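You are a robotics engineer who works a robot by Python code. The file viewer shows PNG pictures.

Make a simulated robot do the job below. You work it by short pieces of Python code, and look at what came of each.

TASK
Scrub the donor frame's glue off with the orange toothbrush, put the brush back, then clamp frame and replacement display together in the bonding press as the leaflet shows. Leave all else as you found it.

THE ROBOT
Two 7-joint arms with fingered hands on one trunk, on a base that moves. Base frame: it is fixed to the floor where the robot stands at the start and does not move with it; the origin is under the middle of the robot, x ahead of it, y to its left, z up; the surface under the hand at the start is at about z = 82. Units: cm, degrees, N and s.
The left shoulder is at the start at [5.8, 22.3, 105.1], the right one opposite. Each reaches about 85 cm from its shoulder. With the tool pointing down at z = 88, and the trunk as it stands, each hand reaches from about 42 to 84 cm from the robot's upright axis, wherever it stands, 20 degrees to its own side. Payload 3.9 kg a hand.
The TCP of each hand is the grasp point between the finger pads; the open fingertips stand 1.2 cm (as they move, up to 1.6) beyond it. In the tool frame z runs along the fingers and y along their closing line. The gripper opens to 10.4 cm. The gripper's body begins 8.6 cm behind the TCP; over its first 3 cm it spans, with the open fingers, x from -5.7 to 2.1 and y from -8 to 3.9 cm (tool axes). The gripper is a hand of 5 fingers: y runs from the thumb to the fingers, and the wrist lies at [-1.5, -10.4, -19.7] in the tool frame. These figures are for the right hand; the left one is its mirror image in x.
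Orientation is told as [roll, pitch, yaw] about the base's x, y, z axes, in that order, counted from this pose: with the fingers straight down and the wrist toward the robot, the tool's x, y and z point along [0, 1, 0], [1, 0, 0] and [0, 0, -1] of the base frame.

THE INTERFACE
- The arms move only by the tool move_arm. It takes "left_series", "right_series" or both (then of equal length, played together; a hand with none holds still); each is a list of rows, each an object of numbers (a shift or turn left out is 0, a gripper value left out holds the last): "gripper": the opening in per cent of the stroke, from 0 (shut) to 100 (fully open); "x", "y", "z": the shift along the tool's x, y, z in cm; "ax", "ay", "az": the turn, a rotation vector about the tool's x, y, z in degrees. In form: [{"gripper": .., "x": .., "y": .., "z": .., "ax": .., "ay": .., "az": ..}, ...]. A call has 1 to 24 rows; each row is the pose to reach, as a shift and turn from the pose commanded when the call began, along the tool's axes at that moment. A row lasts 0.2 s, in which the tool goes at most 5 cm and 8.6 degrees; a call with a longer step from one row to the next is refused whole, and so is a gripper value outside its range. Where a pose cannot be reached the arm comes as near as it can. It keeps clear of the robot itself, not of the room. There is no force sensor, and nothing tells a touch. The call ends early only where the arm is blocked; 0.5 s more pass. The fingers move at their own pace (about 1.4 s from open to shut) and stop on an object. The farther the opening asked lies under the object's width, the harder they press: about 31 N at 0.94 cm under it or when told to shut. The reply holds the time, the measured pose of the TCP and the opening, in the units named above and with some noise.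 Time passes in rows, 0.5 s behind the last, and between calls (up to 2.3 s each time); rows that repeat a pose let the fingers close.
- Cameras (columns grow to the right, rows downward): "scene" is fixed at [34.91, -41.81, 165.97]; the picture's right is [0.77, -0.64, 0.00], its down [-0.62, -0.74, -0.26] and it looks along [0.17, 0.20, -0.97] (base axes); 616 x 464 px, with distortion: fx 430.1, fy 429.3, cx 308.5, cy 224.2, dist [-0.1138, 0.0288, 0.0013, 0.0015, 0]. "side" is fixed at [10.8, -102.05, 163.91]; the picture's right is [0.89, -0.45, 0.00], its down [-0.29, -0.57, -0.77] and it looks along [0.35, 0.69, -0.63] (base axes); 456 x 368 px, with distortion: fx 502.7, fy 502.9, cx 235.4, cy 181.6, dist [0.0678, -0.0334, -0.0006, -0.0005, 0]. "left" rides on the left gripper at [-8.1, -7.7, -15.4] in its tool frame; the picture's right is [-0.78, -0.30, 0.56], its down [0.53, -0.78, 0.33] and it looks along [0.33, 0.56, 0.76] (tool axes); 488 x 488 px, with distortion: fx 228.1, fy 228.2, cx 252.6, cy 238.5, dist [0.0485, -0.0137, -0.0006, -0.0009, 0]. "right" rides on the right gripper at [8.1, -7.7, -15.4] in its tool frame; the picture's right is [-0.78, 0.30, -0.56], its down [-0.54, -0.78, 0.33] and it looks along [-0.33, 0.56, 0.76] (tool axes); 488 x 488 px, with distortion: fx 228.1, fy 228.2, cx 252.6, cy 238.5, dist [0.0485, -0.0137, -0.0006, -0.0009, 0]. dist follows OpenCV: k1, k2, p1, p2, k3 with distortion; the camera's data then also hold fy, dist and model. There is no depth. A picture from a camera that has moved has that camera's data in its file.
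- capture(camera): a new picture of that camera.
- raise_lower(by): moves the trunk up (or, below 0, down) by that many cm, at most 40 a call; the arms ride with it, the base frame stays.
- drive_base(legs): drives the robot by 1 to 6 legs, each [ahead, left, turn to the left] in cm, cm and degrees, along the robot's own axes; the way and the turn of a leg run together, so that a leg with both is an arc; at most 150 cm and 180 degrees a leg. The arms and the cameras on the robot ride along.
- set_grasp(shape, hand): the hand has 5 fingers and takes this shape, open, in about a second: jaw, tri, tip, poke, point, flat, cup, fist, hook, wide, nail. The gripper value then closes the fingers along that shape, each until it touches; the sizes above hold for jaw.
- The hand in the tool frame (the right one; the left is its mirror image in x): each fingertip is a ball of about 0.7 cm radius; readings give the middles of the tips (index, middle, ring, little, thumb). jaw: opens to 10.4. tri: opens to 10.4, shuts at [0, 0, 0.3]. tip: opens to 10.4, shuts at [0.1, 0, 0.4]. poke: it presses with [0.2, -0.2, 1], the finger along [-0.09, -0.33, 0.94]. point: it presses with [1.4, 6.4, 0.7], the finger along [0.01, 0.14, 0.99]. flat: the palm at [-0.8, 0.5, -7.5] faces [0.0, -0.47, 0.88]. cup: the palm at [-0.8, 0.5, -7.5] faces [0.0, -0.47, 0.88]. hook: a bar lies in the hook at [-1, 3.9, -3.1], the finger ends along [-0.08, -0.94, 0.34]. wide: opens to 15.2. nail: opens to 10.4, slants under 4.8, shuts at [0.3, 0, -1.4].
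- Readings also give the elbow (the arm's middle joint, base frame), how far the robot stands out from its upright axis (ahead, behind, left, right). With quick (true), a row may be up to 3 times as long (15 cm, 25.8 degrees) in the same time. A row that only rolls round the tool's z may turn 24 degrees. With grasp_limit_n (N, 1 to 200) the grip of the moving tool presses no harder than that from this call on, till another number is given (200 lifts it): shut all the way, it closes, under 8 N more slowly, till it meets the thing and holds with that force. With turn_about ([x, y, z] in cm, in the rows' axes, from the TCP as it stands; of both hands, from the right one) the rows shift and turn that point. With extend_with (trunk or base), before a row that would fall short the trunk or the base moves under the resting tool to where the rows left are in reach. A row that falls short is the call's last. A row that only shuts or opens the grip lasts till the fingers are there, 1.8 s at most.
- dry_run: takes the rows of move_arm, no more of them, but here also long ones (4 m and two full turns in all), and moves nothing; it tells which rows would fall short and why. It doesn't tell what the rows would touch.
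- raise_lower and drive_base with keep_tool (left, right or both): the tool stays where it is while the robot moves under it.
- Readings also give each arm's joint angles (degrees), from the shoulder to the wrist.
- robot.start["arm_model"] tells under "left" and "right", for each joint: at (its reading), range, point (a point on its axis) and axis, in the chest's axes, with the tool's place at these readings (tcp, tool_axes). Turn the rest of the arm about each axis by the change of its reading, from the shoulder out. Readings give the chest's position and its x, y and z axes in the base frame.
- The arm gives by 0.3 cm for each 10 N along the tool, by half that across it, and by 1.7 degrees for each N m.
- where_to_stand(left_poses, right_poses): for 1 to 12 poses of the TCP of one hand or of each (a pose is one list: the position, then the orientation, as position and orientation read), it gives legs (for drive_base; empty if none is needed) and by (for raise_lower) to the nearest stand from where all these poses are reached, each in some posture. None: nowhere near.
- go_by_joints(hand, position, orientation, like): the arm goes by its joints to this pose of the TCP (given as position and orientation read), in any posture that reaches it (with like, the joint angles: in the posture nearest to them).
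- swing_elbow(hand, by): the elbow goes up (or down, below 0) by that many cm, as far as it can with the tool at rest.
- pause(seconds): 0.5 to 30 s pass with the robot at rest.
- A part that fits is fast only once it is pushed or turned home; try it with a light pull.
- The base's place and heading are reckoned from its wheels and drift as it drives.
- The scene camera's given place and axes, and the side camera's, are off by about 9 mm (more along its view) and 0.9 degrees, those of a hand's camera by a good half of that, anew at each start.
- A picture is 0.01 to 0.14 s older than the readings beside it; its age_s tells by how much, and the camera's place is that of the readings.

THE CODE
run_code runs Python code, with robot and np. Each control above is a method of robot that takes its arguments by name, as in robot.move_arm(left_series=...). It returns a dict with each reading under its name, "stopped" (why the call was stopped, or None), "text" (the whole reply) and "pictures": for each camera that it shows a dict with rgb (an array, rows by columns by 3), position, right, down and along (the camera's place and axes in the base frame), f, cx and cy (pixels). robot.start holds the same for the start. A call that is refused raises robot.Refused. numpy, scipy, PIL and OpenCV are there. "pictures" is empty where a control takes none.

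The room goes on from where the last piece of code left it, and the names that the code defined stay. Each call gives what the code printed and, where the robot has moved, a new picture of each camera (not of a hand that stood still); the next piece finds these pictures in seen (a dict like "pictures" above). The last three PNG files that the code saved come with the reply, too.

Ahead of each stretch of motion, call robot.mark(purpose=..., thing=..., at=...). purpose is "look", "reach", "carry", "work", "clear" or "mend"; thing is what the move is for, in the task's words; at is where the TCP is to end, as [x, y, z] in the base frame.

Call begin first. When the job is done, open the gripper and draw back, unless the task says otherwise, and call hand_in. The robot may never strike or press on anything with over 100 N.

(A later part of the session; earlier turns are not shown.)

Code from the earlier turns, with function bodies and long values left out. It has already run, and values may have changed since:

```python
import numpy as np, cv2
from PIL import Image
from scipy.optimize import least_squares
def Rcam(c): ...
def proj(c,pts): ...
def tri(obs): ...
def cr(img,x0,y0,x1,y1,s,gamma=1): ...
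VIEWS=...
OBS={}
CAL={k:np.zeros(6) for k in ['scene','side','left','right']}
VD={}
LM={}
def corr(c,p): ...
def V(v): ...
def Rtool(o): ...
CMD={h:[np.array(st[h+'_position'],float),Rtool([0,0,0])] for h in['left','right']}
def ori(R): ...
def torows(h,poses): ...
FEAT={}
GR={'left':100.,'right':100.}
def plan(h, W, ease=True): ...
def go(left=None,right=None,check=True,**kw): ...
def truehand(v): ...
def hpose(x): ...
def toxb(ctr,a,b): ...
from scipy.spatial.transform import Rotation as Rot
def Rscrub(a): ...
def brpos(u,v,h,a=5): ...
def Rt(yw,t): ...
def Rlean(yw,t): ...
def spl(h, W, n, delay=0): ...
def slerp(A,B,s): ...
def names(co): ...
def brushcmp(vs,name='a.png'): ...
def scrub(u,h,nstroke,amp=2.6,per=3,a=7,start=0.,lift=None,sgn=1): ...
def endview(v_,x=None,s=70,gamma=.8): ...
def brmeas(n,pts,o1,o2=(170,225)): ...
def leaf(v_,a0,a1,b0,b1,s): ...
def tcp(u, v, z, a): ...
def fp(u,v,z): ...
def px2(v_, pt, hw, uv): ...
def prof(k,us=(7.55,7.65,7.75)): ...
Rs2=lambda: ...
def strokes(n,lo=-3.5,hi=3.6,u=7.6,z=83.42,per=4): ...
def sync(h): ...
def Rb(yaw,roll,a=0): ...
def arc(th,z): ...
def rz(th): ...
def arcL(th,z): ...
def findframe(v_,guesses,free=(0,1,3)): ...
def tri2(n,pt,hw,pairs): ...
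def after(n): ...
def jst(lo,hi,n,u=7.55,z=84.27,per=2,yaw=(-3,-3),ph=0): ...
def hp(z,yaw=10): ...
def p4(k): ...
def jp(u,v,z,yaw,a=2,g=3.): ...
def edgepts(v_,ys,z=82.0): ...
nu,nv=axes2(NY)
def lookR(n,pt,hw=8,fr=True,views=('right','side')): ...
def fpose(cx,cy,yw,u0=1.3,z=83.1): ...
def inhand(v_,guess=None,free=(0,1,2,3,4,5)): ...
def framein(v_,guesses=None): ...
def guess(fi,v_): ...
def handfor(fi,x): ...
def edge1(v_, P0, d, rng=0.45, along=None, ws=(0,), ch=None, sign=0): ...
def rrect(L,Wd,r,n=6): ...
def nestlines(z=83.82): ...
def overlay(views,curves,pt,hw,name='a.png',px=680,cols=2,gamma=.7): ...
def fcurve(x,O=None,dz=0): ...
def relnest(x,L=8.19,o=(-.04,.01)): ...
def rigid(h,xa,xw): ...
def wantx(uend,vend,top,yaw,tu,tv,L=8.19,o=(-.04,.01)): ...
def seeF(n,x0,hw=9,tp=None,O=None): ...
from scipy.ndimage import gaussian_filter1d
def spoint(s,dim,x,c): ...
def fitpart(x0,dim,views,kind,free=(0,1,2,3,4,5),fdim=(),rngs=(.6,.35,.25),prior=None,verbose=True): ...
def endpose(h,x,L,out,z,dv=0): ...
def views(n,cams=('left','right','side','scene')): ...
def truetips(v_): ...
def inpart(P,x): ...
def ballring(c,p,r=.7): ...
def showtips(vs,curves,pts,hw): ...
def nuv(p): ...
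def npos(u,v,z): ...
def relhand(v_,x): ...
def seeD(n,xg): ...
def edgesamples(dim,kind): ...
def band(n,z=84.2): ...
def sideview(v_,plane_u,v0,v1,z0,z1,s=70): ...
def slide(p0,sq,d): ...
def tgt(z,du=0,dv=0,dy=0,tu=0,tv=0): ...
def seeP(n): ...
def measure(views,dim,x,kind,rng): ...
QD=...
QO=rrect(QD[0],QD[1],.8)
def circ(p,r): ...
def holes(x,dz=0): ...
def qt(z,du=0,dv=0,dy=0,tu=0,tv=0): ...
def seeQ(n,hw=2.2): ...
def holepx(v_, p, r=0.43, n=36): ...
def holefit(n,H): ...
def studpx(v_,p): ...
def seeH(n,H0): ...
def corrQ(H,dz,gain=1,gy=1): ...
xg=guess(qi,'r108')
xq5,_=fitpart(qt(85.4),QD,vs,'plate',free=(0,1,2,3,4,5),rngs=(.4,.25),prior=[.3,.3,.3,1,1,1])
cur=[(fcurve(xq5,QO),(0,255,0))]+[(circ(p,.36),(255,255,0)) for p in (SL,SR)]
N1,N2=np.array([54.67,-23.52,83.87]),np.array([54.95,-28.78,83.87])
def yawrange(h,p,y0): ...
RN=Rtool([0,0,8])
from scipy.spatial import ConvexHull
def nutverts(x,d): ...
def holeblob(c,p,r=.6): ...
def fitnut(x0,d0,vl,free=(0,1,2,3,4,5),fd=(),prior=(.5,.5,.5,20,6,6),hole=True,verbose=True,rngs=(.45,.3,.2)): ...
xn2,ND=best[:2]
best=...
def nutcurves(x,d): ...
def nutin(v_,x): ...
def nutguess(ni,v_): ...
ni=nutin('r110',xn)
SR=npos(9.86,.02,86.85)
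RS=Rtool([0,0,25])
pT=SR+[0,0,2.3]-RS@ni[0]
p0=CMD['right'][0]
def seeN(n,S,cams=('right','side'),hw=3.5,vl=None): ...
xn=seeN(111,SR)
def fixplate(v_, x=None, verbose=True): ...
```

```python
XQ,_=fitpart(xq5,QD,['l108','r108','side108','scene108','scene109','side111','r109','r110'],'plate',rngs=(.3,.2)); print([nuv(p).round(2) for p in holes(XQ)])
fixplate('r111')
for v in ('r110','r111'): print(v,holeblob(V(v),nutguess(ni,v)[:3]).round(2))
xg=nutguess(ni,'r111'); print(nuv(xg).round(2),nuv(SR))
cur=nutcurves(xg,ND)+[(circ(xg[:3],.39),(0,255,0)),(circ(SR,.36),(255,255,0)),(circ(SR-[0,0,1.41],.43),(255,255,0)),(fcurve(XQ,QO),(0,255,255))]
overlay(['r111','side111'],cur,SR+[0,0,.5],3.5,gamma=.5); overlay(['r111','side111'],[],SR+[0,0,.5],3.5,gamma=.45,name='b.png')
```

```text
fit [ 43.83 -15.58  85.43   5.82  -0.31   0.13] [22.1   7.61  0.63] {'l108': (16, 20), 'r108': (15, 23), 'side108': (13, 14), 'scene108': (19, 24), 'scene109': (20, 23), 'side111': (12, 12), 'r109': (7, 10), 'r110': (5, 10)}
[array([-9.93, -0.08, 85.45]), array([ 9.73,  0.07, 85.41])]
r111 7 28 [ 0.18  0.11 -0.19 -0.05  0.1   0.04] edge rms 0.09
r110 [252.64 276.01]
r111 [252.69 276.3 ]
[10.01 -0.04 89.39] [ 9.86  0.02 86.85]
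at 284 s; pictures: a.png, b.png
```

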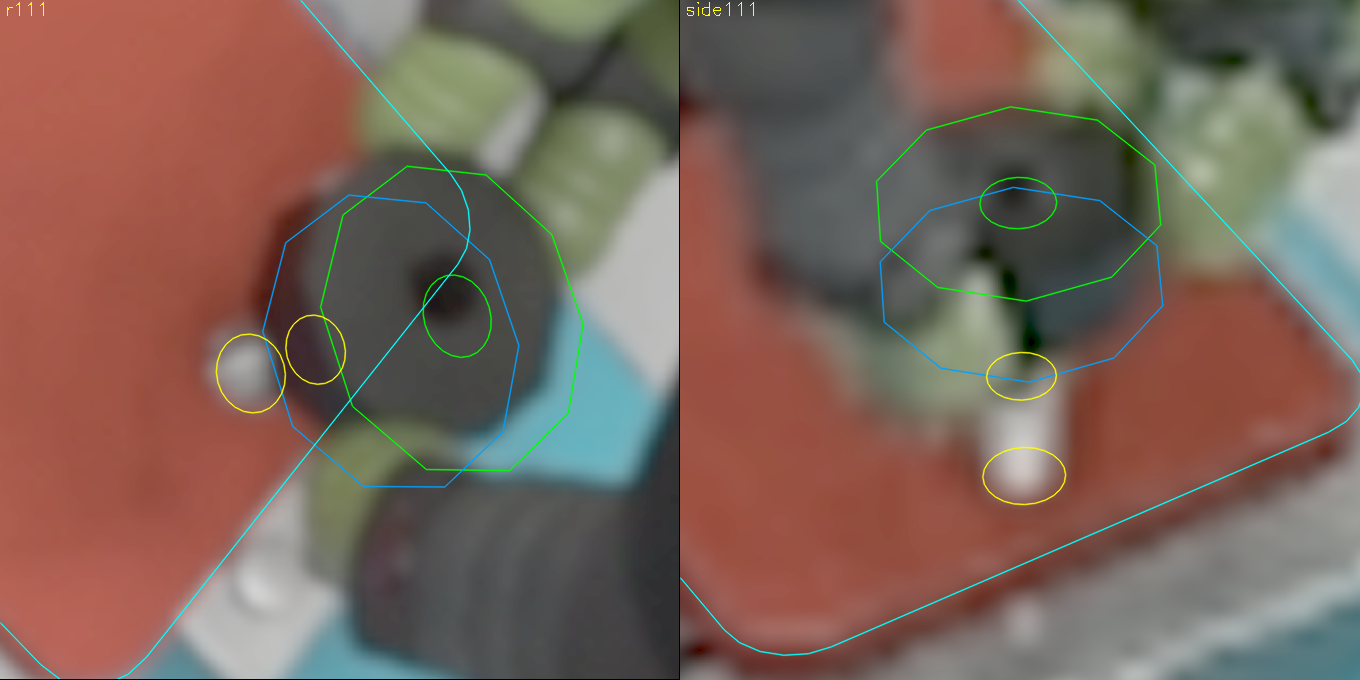

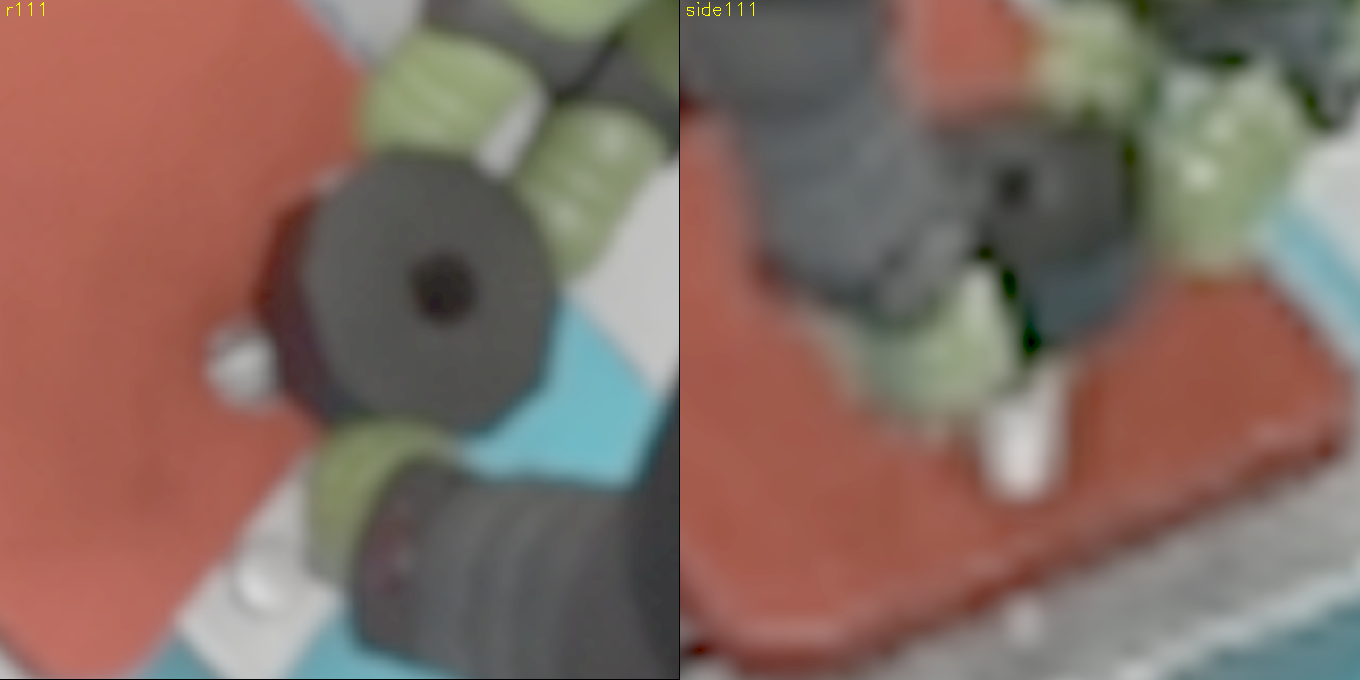

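```python
def campose(v_): c=V(v_); return c['position'],Rcam(c).T
def nutin(v_,x):
    p_,R_=campose(v_); T=nutverts(x,ND)[1]; return (x[:3]-p_)@R_,R_.T@T@rz(x[3])
def nutguess(ni,v_):
    p_,R_=campose(v_); M=R_@ni[1]; n=M[:,2]; tx=np.degrees(np.arctan2(-n[1],np.hypot(n[0],n[2]))); ty=np.degrees(np.arctan2(n[0],n[2]))
    T=Rot.from_euler('xy',[tx,ty],degrees=True).as_matrix(); S=T.T@M; return np.r_[p_+R_@ni[0],np.degrees(np.arctan2(S[1,0],S[0,0])),tx,ty]
x110,_,_=fitnut([55.13,-28.72,83.85,14.8,0,0],ND,['r110','side110'],free=(0,1,3)); ni=nutin('r110',x110)
xg=nutguess(ni,'r111'); print(nuv(xg).round(2),xg[3:].round(1),nuv(SR))
hs=holeblob(V('side111'),xg[:3],.5); q,e=tri([(V('r111'),holeblob(V('r111'),xg[:3])),(V('side111'),hs)]); print('two-view hole',nuv(q).round(2),e)
cur=nutcurves(xg,ND)+[(circ(xg[:3],.39),(0,255,0)),(circ(SR,.36),(255,255,0)),(circ(SR-[0,0,1.41],.43),(255,255,0)),(fcurve(XQ,QO),(0,255,255))]
overlay(['r111','side111'],cur,SR+[0,0,.5],3.5,gamma=.5)
```

```text
nut [ 55.13 -28.72  83.85  14.56   0.     0.  ] [1.49 1.1 ] n 34 2 cost 29.5
[ 9.75  0.1  89.3 ] [31.6 -0.  -0.1] [ 9.86  0.02 86.85]
two-view hole [ 9.77  0.04 89.28] [array([-0.4,  0.4]), array([ 0.1, -0.2])]
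at 284 s; pictures: a.png
```

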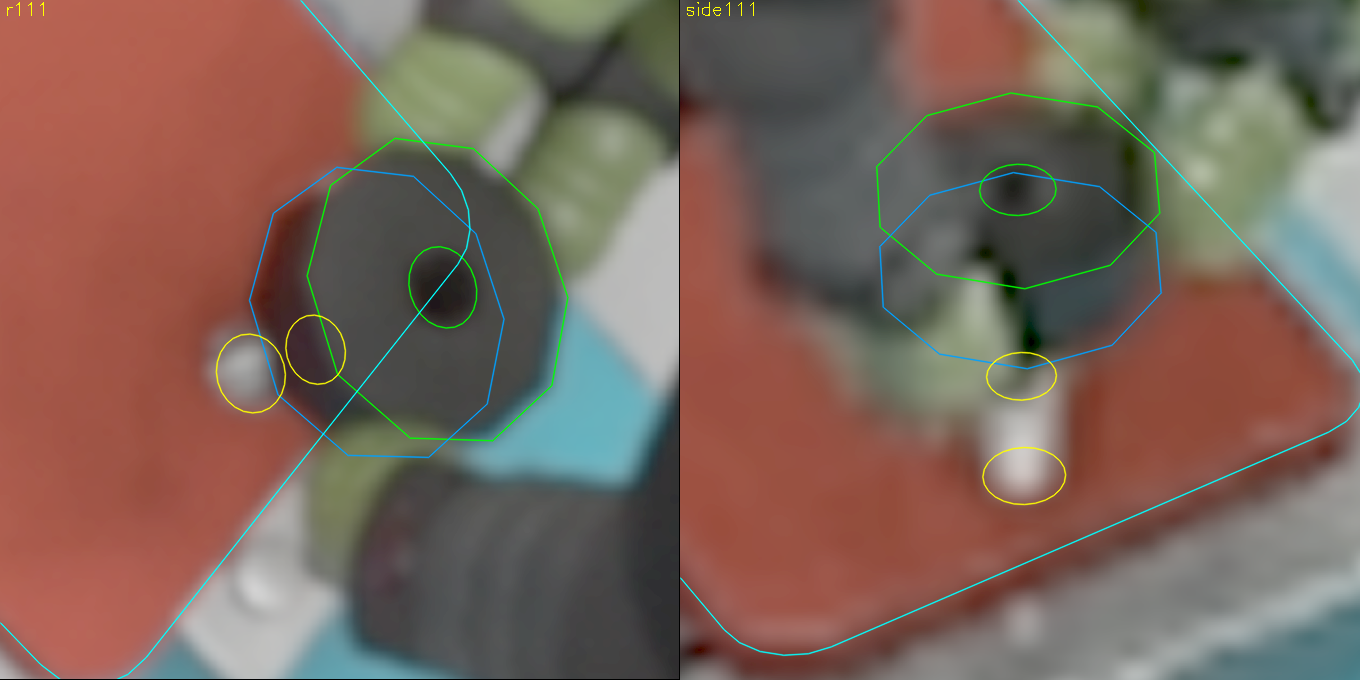

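```python
p0=CMD['right'][0]; p1=p0-.06*nv+[0,0,-1.15]
robot.mark(purpose='carry',thing='knob nut',at=[float(a) for a in p1])
r=go(right=plan('right',[(p1,None,None,6)]))
def seeN(n,S,cams=('right','side'),hw=3.5):
    vs=views(n,cams); fixplate(f'r{n}',verbose=False); xg=nutguess(ni,f'r{n}'); hb=holeblob(V(f'r{n}'),xg[:3])
    print('from camera, off stud',(nuv(xg)-nuv(S)).round(2),xg[3:].round(1),'hole px',None if hb is None else hb.round(1))
    cur=nutcurves(xg,ND)+[(circ(xg[:3],.39),(0,255,0)),(circ(S,.36),(255,255,0)),(circ(S-[0,0,1.41],.43),(255,255,0)),(fcurve(XQ,QO),(0,255,255))]
    overlay(vs,cur,S+[0,0,.5],hw,gamma=.5,px=450,cols=3,name='t.png'); a=np.array(Image.open('t.png'))
    overlay(vs,[],S+[0,0,.5],hw,gamma=.45,px=450,cols=3,name='t.png'); b=np.array(Image.open('t.png')); import os; os.remove('t.png')
    Image.fromarray(np.vstack([a,b])[:,:450*min(3,len(vs))]).save('a.png'); return xg
xg=seeN(112,SR)
```

```text
t 285.9 stopped None base [0.37, -0.23, 0.1] chest [1.7, -0.13, 105.81]
right [45.0, -25.61, 87.95] [0.1, 0.1, 25.1] cmd [ 45.02 -25.51  87.89] [ 0.  0. 25.] w 2.21 q [ 81.  74. -64. 127.  74. -67.  29.]
   tips [[0.84, 1.86, 0.39], [-0.85, 1.51, 0.22], [-2.52, -0.46, -6.51], [-3.67, -0.45, -7.12], [-0.02, -2.12, 0.26]]
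r112 9 rms 0.32 [-0.01  0.05 -0.03 -0.02  0.01 -0.03] ['trayNR', 'L6', 'L2x', 'LF', 'LE', 'Lp2', 'Lp3', 'Lp5', 'Lp6']
from camera, off stud [-0.03  0.02  1.3 ] [31.6  0.  -0. ] hole px [252.2 275.6]
at 286 s; pictures: scene, right, side, a.png
```

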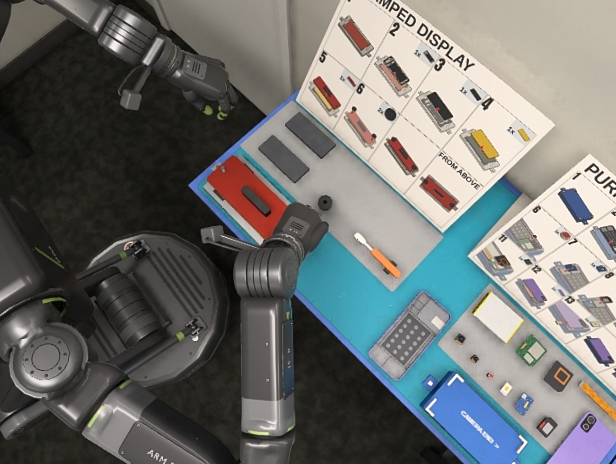

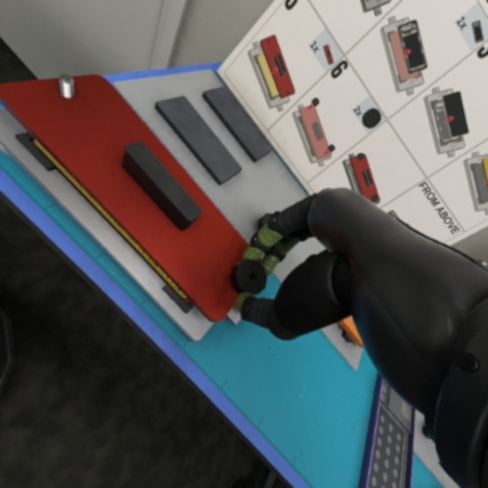

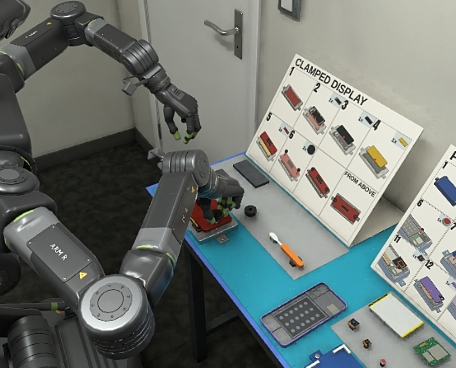

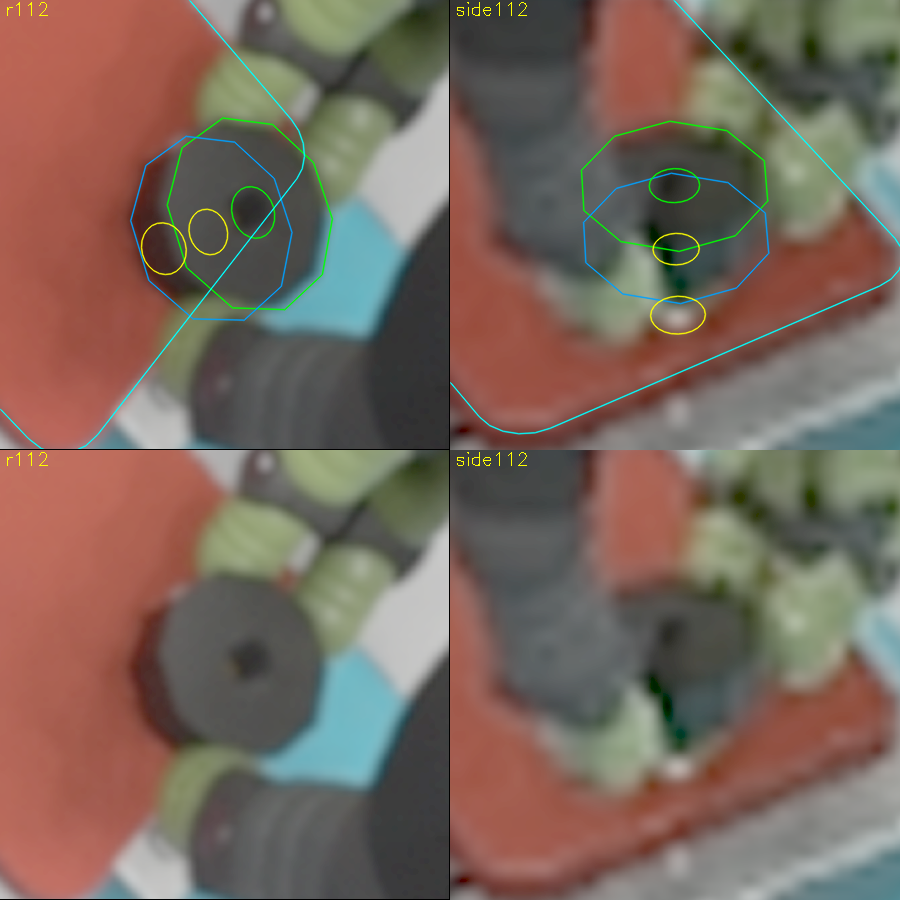

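```python
p0=CMD['right'][0]; p1=p0+[0,0,-.5]
robot.mark(purpose='carry',thing='knob nut',at=[float(a) for a in p1])
r=go(right=plan('right',[(p1,None,None,3)]))
xg=seeN(113,SR)
```

```text
t 286.9 stopped None base [0.36, -0.24, 0.1] chest [1.66, -0.16, 105.81]
right [45.1, -25.53, 87.66] [0.1, 0.0, 24.9] cmd [ 45.02 -25.51  87.39] [ 0.  0. 25.] w 2.19 q [ 80.  74. -64. 127.  73. -66.  29.]
   tips [[0.88, 1.69, 0.38], [-0.87, 1.43, 0.38], [-2.52, -0.46, -6.51], [-3.67, -0.45, -7.12], [-0.05, -2.11, 0.27]]
r113 9 rms 0.15 [-0.01 -0.04 -0.09 -0.03  0.08  0.02] ['trayNR', 'L6', 'L2x', 'LF', 'LE', 'Lp2', 'Lp3', 'Lp5', 'Lp6']
from camera, off stud [-0.08  0.01  0.93] [31.5  0.  -0.1] hole px [253.2 276.7]
at 287 s; pictures: scene, right, side, a.png
```

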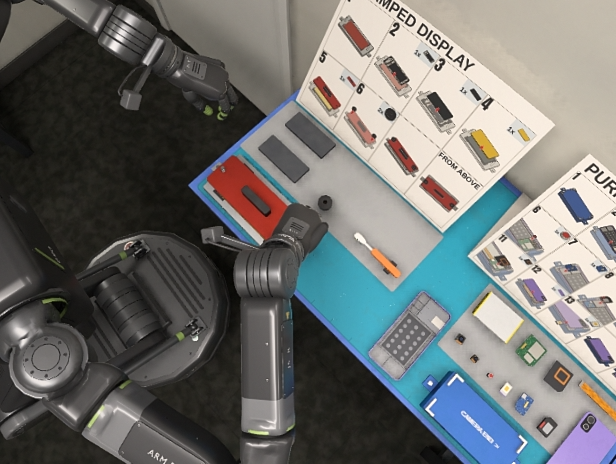

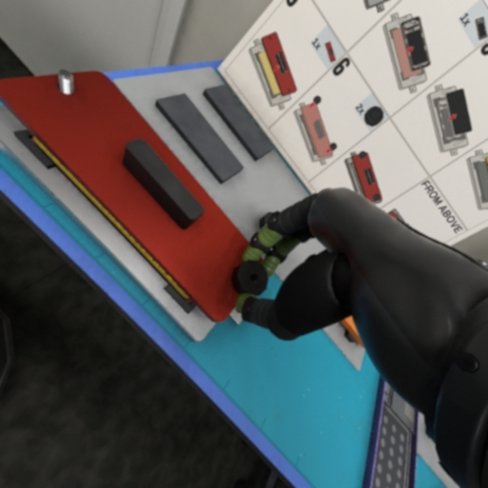

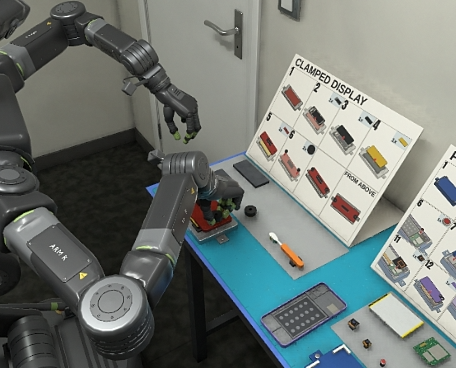

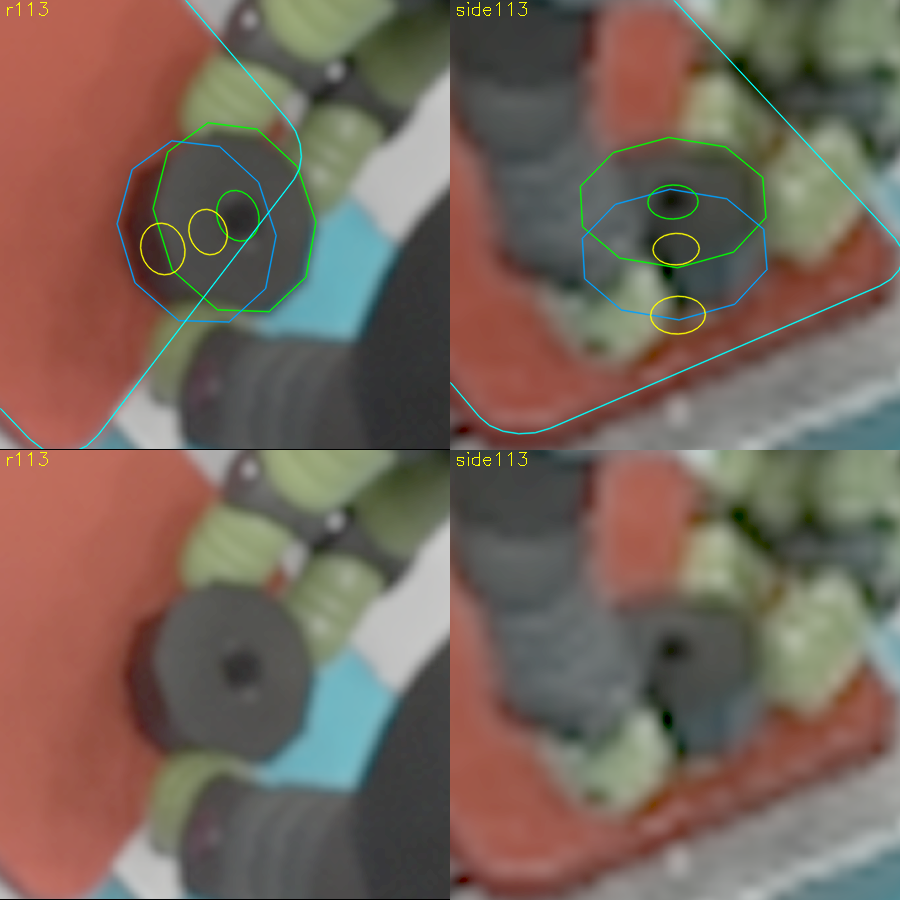

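```python
def yawof(h): return ori(CMD[h][1])[2]
def sweep(h,axis,off,y0,y1,z0,z1,n,g0=None,g1=None,gk=None):
    # TCP = axis - R@off ; smooth start and stop
    s=np.arange(1,n+1)/n; s=.55*s+.45*(3*s*s-2*s**3); out=[]; g0=GR[h] if g0 is None else g0
    for k,a in enumerate(s):
        R=Rtool([0,0,y0+(y1-y0)*a]); p=np.r_[axis[:2],0]-R@np.r_[off[:2],0]; p[2]=z0+(z1-z0)*a
        out.append((p,R,g0 if gk is None else gk(k,n)))
    return out
OFF=np.array([.10,-.2,0]); AX=CMD['right'][0]+CMD['right'][1]@OFF; print(nuv(AX).round(2))
z=CMD['right'][0][2]
robot.mark(purpose='work',thing='knob nut',at=[float(AX[0]),float(AX[1]),float(z)])
try:
    r=go(right=sweep('right',AX,OFF,25,-115,z,z-.08,10))
    print(r['text'][:700])
    xg=seeN(114,SR,cams=('right','side','scene'))
except robot.Refused as e: print('REFUSED',e)
```

```text
[ 9.88  0.02 87.39]
t 289.5 stopped None base [0.36, -0.23, 0.1] chest [1.86, 0.09, 105.84]
right [44.45, -25.36, 87.48] [0.0, -0.1, -114.8] cmd [ 44.62 -25.64  87.31] [   0.    0. -115.] w 2.26 q [ 132.   30. -130.  103.  110. -101.  173.]
   tips [[0.82, 1.7, 0.38], [-1.0, 1.46, 0.31], [-2.52, -0.46, -6.51], [-3.67, -0.45, -7.12], [-0.12, -2.07, 0.37]]
time_s: 289.5
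left_position: [48.47, 3.74, 90.45]
left_orientation: [0.2, 0.1, -44.9]
left_width: 1.14
left_shape: tri
left_fingertips: [[-0.93, 1.3, 0.42], [0.88, 1.17, 0.45], [2.49, -0.66, -5.44], [3.81, -0.82, -6.12], [0.03, -1.29, 0.36]]
left_joint angles: [110.7, 37.6, -94.2, 113.3, 77.8, -58.0, 36.8]
left_elbow: [32.45, 40.53, 110.55]
right_position: [44.45, -25.36, 87.48]
right_orientation: [0.0, -0.1, -114.8]
right_width: 2.26
right_shape: tri
right_fingertips: [[0.82, 1.7, 0.38], [-1.0, 1.46, 0.31], [-2.52, -0.46, -6.51], [-3.67, -0.45, -7.12], [-0.12, -2.07, 0.37]]
right_joint angles: [131.7, 30.0, -130.1, 102.9, 109.6, -101.0, 172.6]
right_elbow: [31.23, -37.42, 119.86]
right join
r114 4 rms 0.24 [-0.19 -0.33 -0.1   0.02 -0.04 -0.15] ['trayNR', 'pp1', 'pp2', 'n1b']
from camera, off stud [0.09 0.1  0.85] [-108.3   -0.3    0.4] hole px [254.9 276.2]
at 289 s; pictures: scene, right, side, a.png
```

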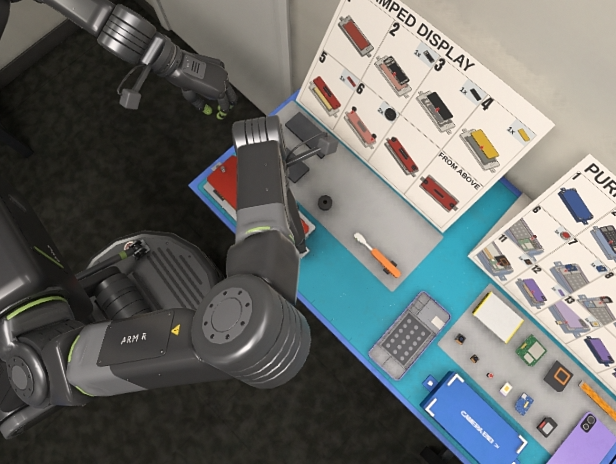

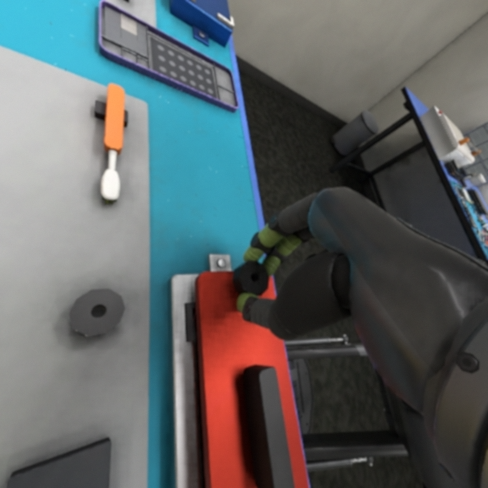

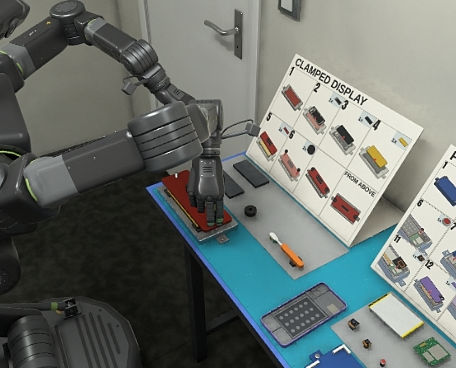

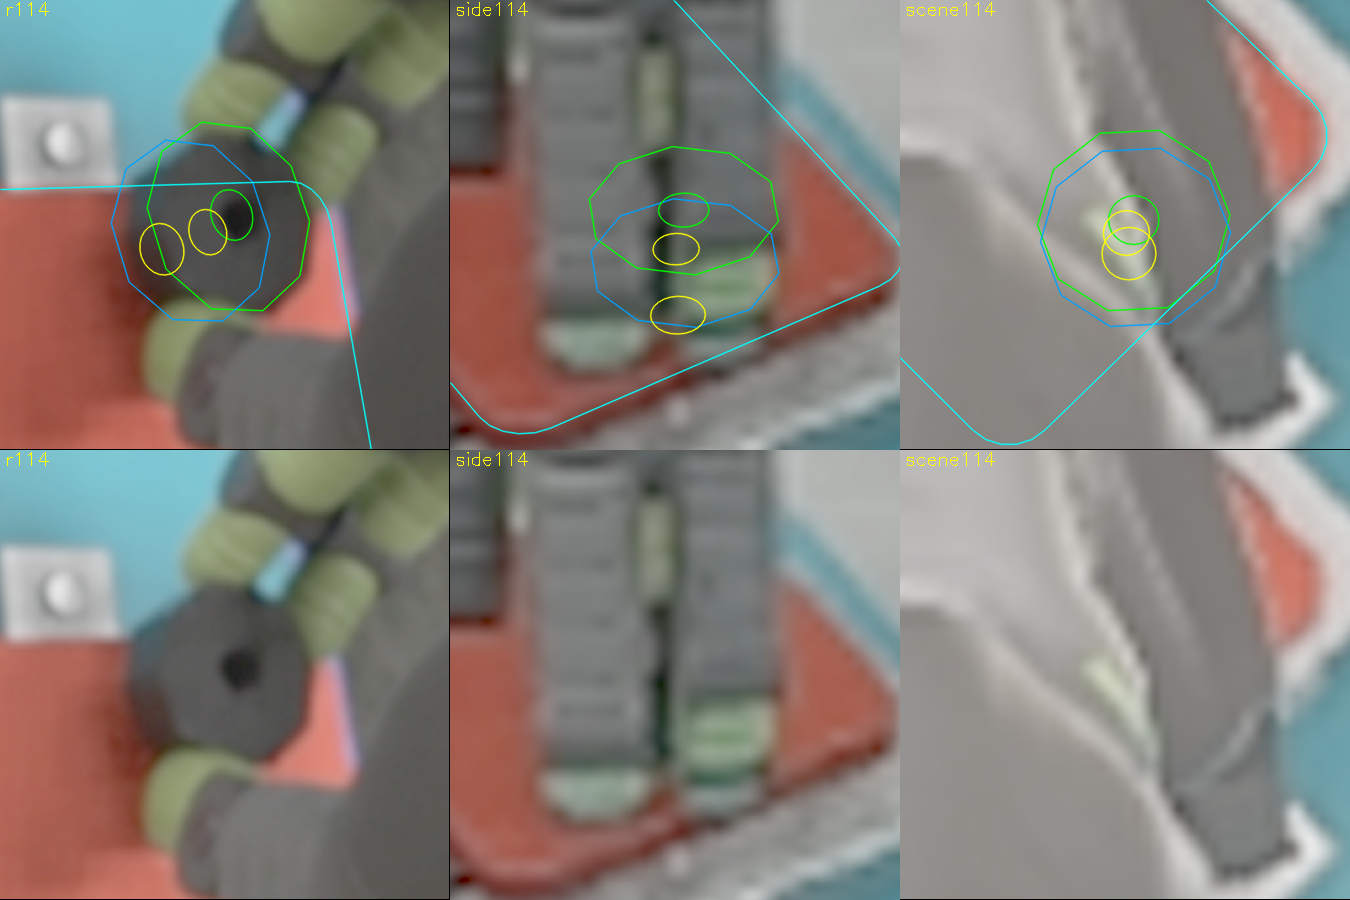

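```python
for v in ('r111','r113','r114'):
    xg=nutguess(ni,v); b=min((fitnut(xg+[0,0,0,s,0,0],ND,[v],free=(0,1,3),verbose=False,prior=(.3,.3,.3,30,4,4)) for s in (-12,0,12)),key=lambda o:o[2]); print(v,'spin vs grip',round((b[0][3]-xg[3]+18)%36-18,1),round(b[2],2))
p0,R0_=CMD['right']; 
robot.mark(purpose='work',thing='knob nut',at=[float(AX[0]),float(AX[1]),87.6])
pz=p0.copy(); pz[2]=87.5
S=[(pz,R0_,45),(pz,R0_,45)]+sweep('right',AX,OFF*.5,-115,155,87.5,87.62,15,g0=45)
r=go(right=S)
vs=views(115,('right','side','scene')); fixplate('r115')
def nutonstud(vl,S,z0):
    b=min((fitnut([*S[:2],z0,s,0,0],ND,vl,free=(0,1,2,3),verbose=False,prior=(.05,.05,.5,30,4,4)) for s in (0,9,18,27)),key=lambda o:o[2])
    print('nut top over stud top %.2f'%(b[0][2]-S[2]),'xy off',(b[0][:2]-S[:2]).round(2),'spin %.1f'%(b[0][3]%36),'cost %.2f'%b[2]); return b[0]
xs_=nutonstud(['r115'],SR,87.8)
overlay(vs,nutcurves(xs_,ND)+[(circ(SR,.36),(255,255,0)),(fcurve(XQ,QO),(0,255,255))],SR,4.5,gamma=.5,px=500,cols=3)
```

```text
r111 spin vs grip -3.4 0.78
r113 spin vs grip 3.6 0.52
r114 spin vs grip 4.6 1.12
DRY: right hand would fall short: row 12, 13, 14, 15, 16, 17 (row 12: joint 3, 7 at its end (1 is at the shoulder); short by 0.1 cm and 157.0 degrees; another posture of the arm reaches the last pose; with extend_with the robot looks for a place from which the rows are in reach)
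r115 4 rms 0.24 [-0.19 -0.33 -0.1   0.02 -0.04 -0.15] ['trayNR', 'pp1', 'pp2', 'n1b']
r115 4 3 [-0.2  -0.37 -0.09  0.04 -0.06 -0.11] edge rms 0.06
nut top over stud top 0.65 xy off [-0.23 -0.06] spin 0.7 cost 1.00
at 289 s; pictures: scene, side, a.png
```

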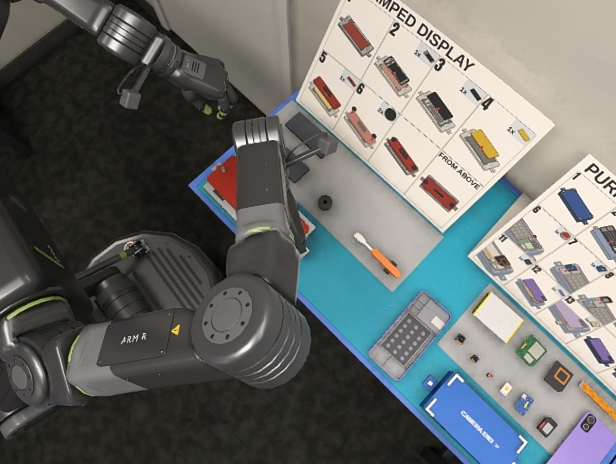

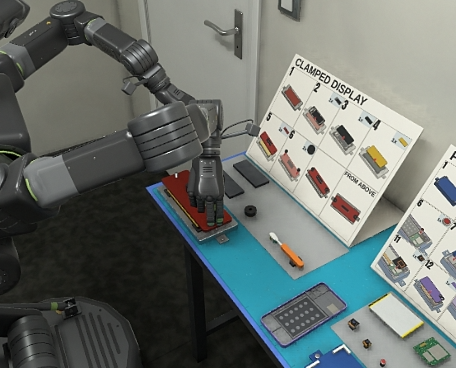

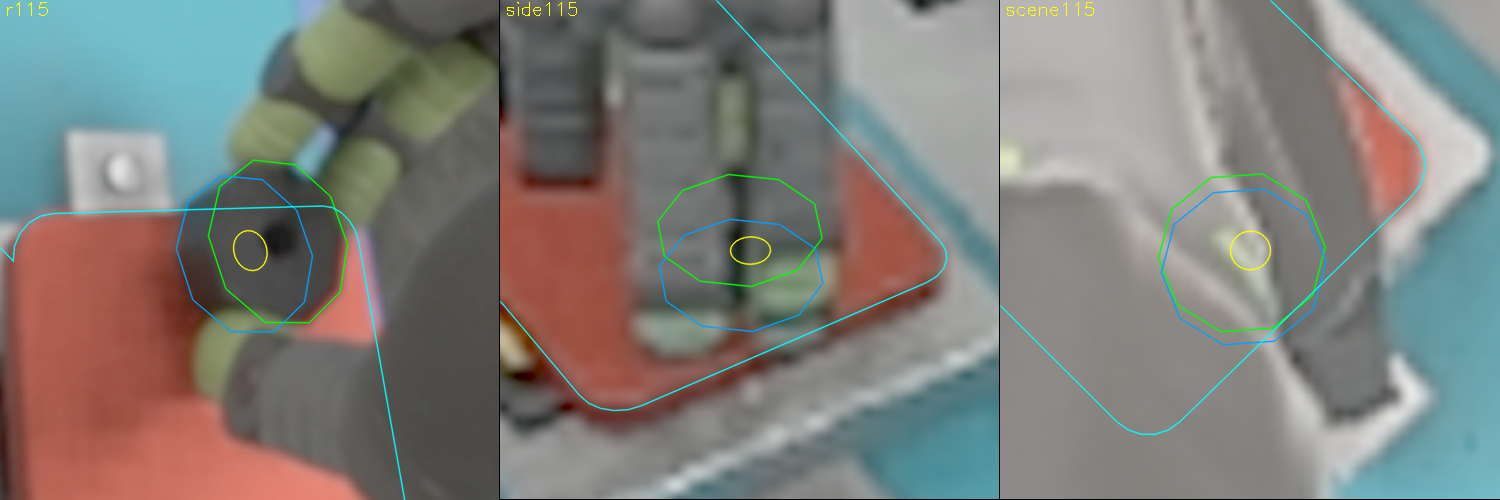

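```python
_torows=torows
def torows(h,S):
    rows=_torows(h,S); prev=np.zeros(3)
    for w in rows:
        v=np.array([w.get('ax',0),w.get('ay',0),w.get('az',0)],float); a=np.linalg.norm(v)
        if a>1e-6:
            v=min((v/a*(a+k*360) for k in (-1,0,1)),key=lambda c:np.linalg.norm(c-prev))
        w['ax'],w['ay'],w['az']=[float(round(c,3)) for c in v]; prev=v
    return rows
print([w['az'] for w in torows('right',S)])
print(robot.dry_run(right_series=torows('right',S))['text'][:300])
```

```text
[0.0, 0.0, -11.448, -25.704, -42.336, -60.912, -81.0, -102.168, -123.984, -146.016, -167.832, -189.0, -209.088, -227.664, -244.296, -258.552, -270.0]
every row is in reach
right fingertips at the last pose, as now bent (base frame): [[42.9, -25.4, 87.2], [43.8, -23.8, 87.3], [46.2, -23.3, 94.1], [46.8, -22.2, 94.7], [46.6, -26.1, 87.3]]
at 289 s; pictures: scene, side
```

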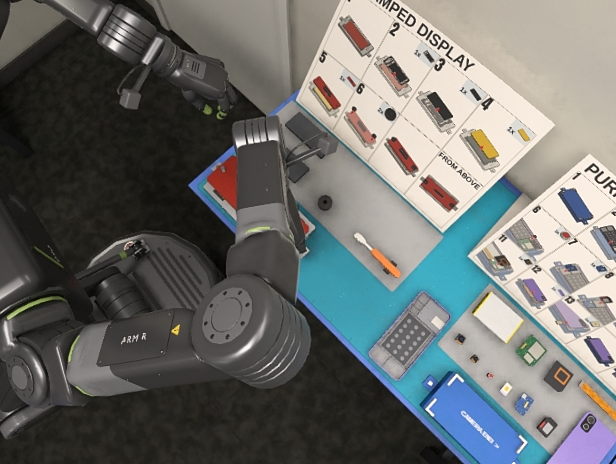

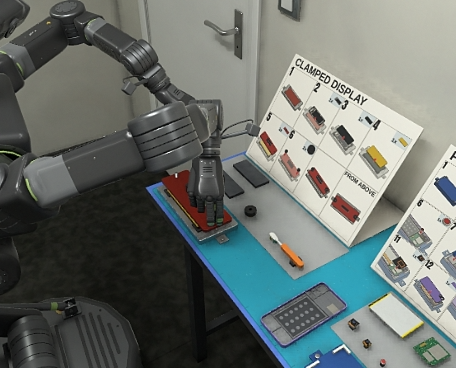

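```python
p0,R0_=CMD['right']
robot.mark(purpose='work',thing='knob nut',at=[float(AX[0]),float(AX[1]),87.6])
S=[(p0,R0_,46)]+sweep('right',AX,OFF*.5,-115,155,87.55,87.62,15,g0=46)
r=go(right=S)
vs=views(115,('right','side','scene')); fixplate('r115')
xs_=nutonstud(['r115'],SR,87.8)
overlay(vs,nutcurves(xs_,ND)+[(circ(SR,.36),(255,255,0)),(fcurve(XQ,QO),(0,255,255))],SR,4.5,gamma=.5,px=500,cols=3)
```

```text
Traceback (most recent call last):
  File "code212", line 4, in <module>
    r=go(right=S)
  File "code16", line 32, in go
    r=robot.move_arm(**a,**kw)
Refused: row 2 steps farther than a row can; nothing moved
at 289 s; pictures: scene, side
```

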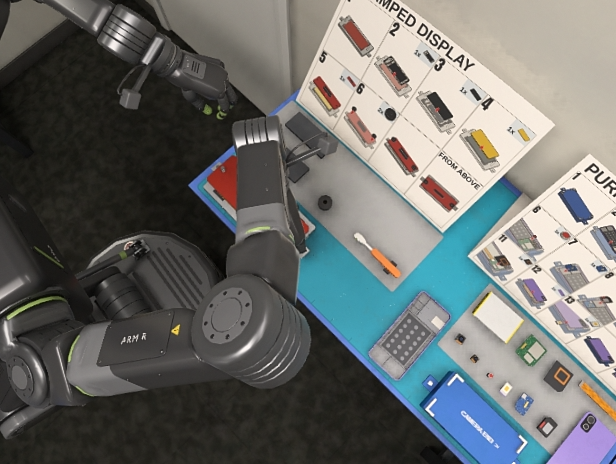

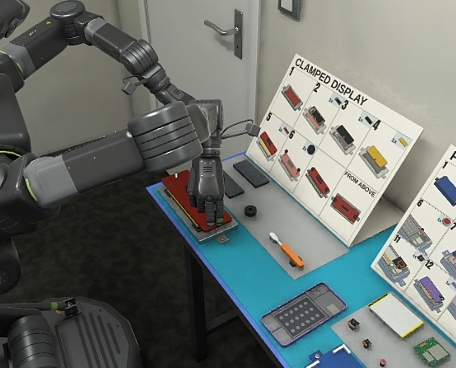

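```python
def sweep(h,axis,off,y0,y1,z1,n,g=None,p0=None):
    s=np.arange(1,n+1)/n; s=.55*s+.45*(3*s*s-2*s**3); out=[]; g=GR[h] if g is None else g; p0=CMD[h][0] if p0 is None else p0
    ideal=lambda a:np.r_[axis[:2],z1]-Rtool([0,0,y0+(y1-y0)*a])@np.r_[off[:2],0]
    d=p0-ideal(0)
    for k,a in enumerate(s): out.append((ideal(a)+d*(1-(k+1)/n),Rtool([0,0,y0+(y1-y0)*a]),g))
    return out
p0,R0_=CMD['right']
robot.mark(purpose='work',thing='knob nut',at=[float(AX[0]),float(AX[1]),87.6])
S=[(p0,R0_,46)]+sweep('right',AX,OFF*.5,-115,155,87.62,15,g=46)
r=go(right=S)
vs=views(115,('right','side','scene')); fixplate('r115')
xs_=nutonstud(['r115'],SR,87.8)
overlay(vs,nutcurves(xs_,ND)+[(circ(SR,.36),(255,255,0)),(fcurve(XQ,QO),(0,255,255))],SR,4.5,gamma=.5,px=500,cols=3)
```

```text
t 294.4 stopped None base [0.36, -0.23, 0.1] chest [1.86, -0.09, 106.04]
right [44.77, -25.3, 87.6] [-0.1, -0.1, 155.2] cmd [ 44.73 -25.42  87.62] [  0.   0. 155.] w 4.75 q [ 109.   46. -101.   84.  130. -104. -115.]
   tips [[0.89, 3.13, 0.37], [-0.91, 3.12, 0.39], [-2.55, -0.72, -5.49], [-3.65, -0.75, -6.18], [-0.01, -3.22, 0.35]]
r115 1 rms 0.04 [-0.26  0.05 -0.04  0.03  0.04 -0.03] ['n1b']
r115 1 8 [-0.25 -0.11 -0.32 -0.06  0.01 -0.01] edge rms 0.18
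nut top over stud top 0.98 xy off [0.01 0.04] spin 5.6 cost 0.39
at 294 s; pictures: scene, right, side, a.png
```

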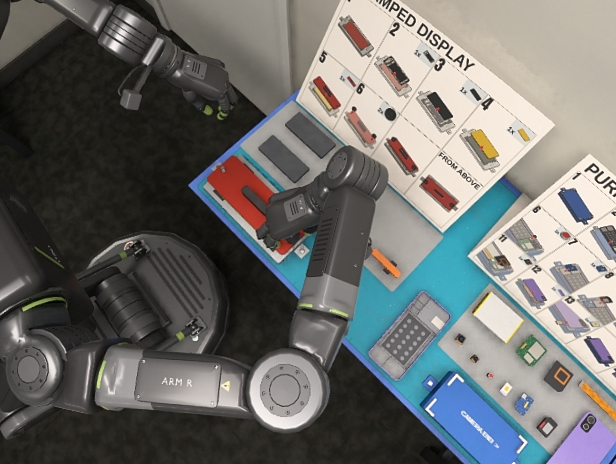

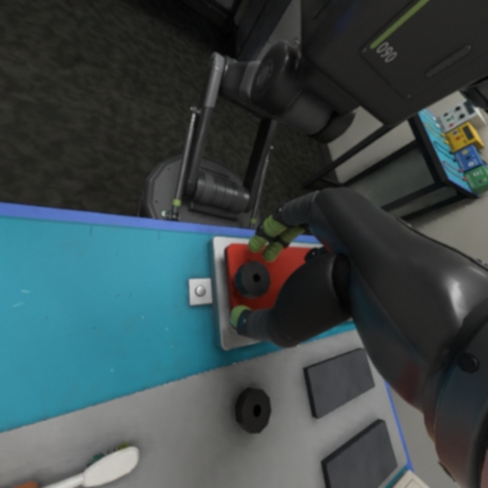

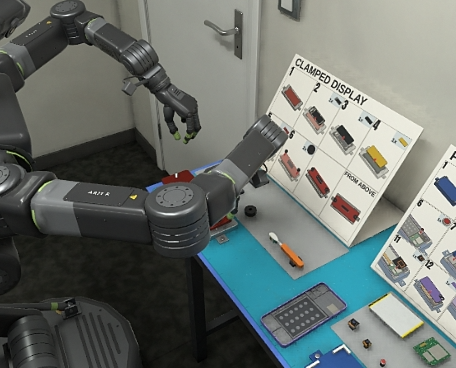

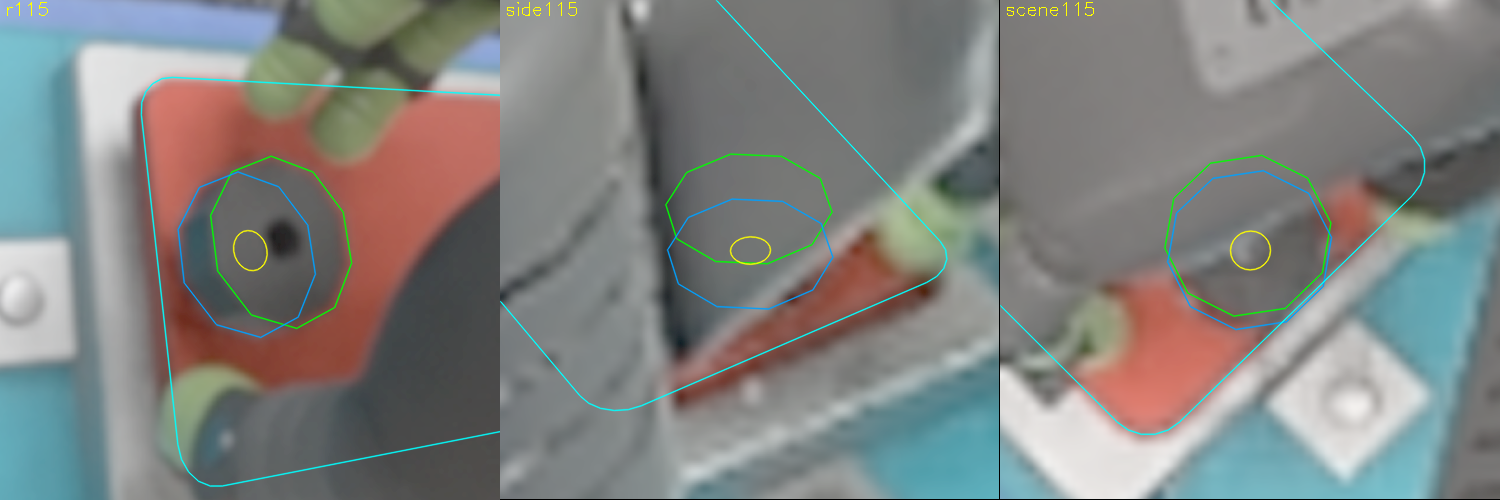

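```python
def stroke(h,AXh,off,ya,yb,zend,n=16,lim=10):
    p0,R0_=CMD[h]; return go(**{h:[(p0,R0_,5)]+sweep(h,AXh,off,ya,yb,zend,n,g=5)},grasp_limit_n=lim)
def back(h,AXh,off,yb,ya,zend,n=15):
    p0,R0_=CMD[h]; return go(**{h:[(p0,R0_,44)]+sweep(h,AXh,off,yb,ya,zend,n,g=44)})
robot.mark(purpose='work',thing='knob nut',at=[float(AX[0]),float(AX[1]),87.3])
r=stroke('right',AX,OFF*.5,155,-115,87.28)
vs=views(116,('right',)); 
overlay([('r114',SR),('r116',SR)],[],None,4,gamma=.5,px=500)
```

```text
t 299.0 stopped None base [0.37, -0.24, 0.1] chest [2.03, 0.06, 105.44]
right [44.7, -25.5, 87.56] [0.4, 0.1, -115.1] cmd [ 44.71 -25.57  87.28] [   0.    0. -115.] w 2.26 q [ 133.   30. -131.  103.  110. -100.  173.]
   tips [[0.87, 1.6, 0.34], [-0.89, 1.73, 0.4], [-2.49, -0.47, -6.49], [-3.79, -0.51, -7.09], [-0.15, -2.03, 0.17]]
r116 4 rms 0.26 [-0.13 -0.29 -0.16 -0.   -0.03 -0.11] ['trayNR', 'pp1', 'pp2', 'n1b']
at 299 s; pictures: scene, right, side, a.png
```

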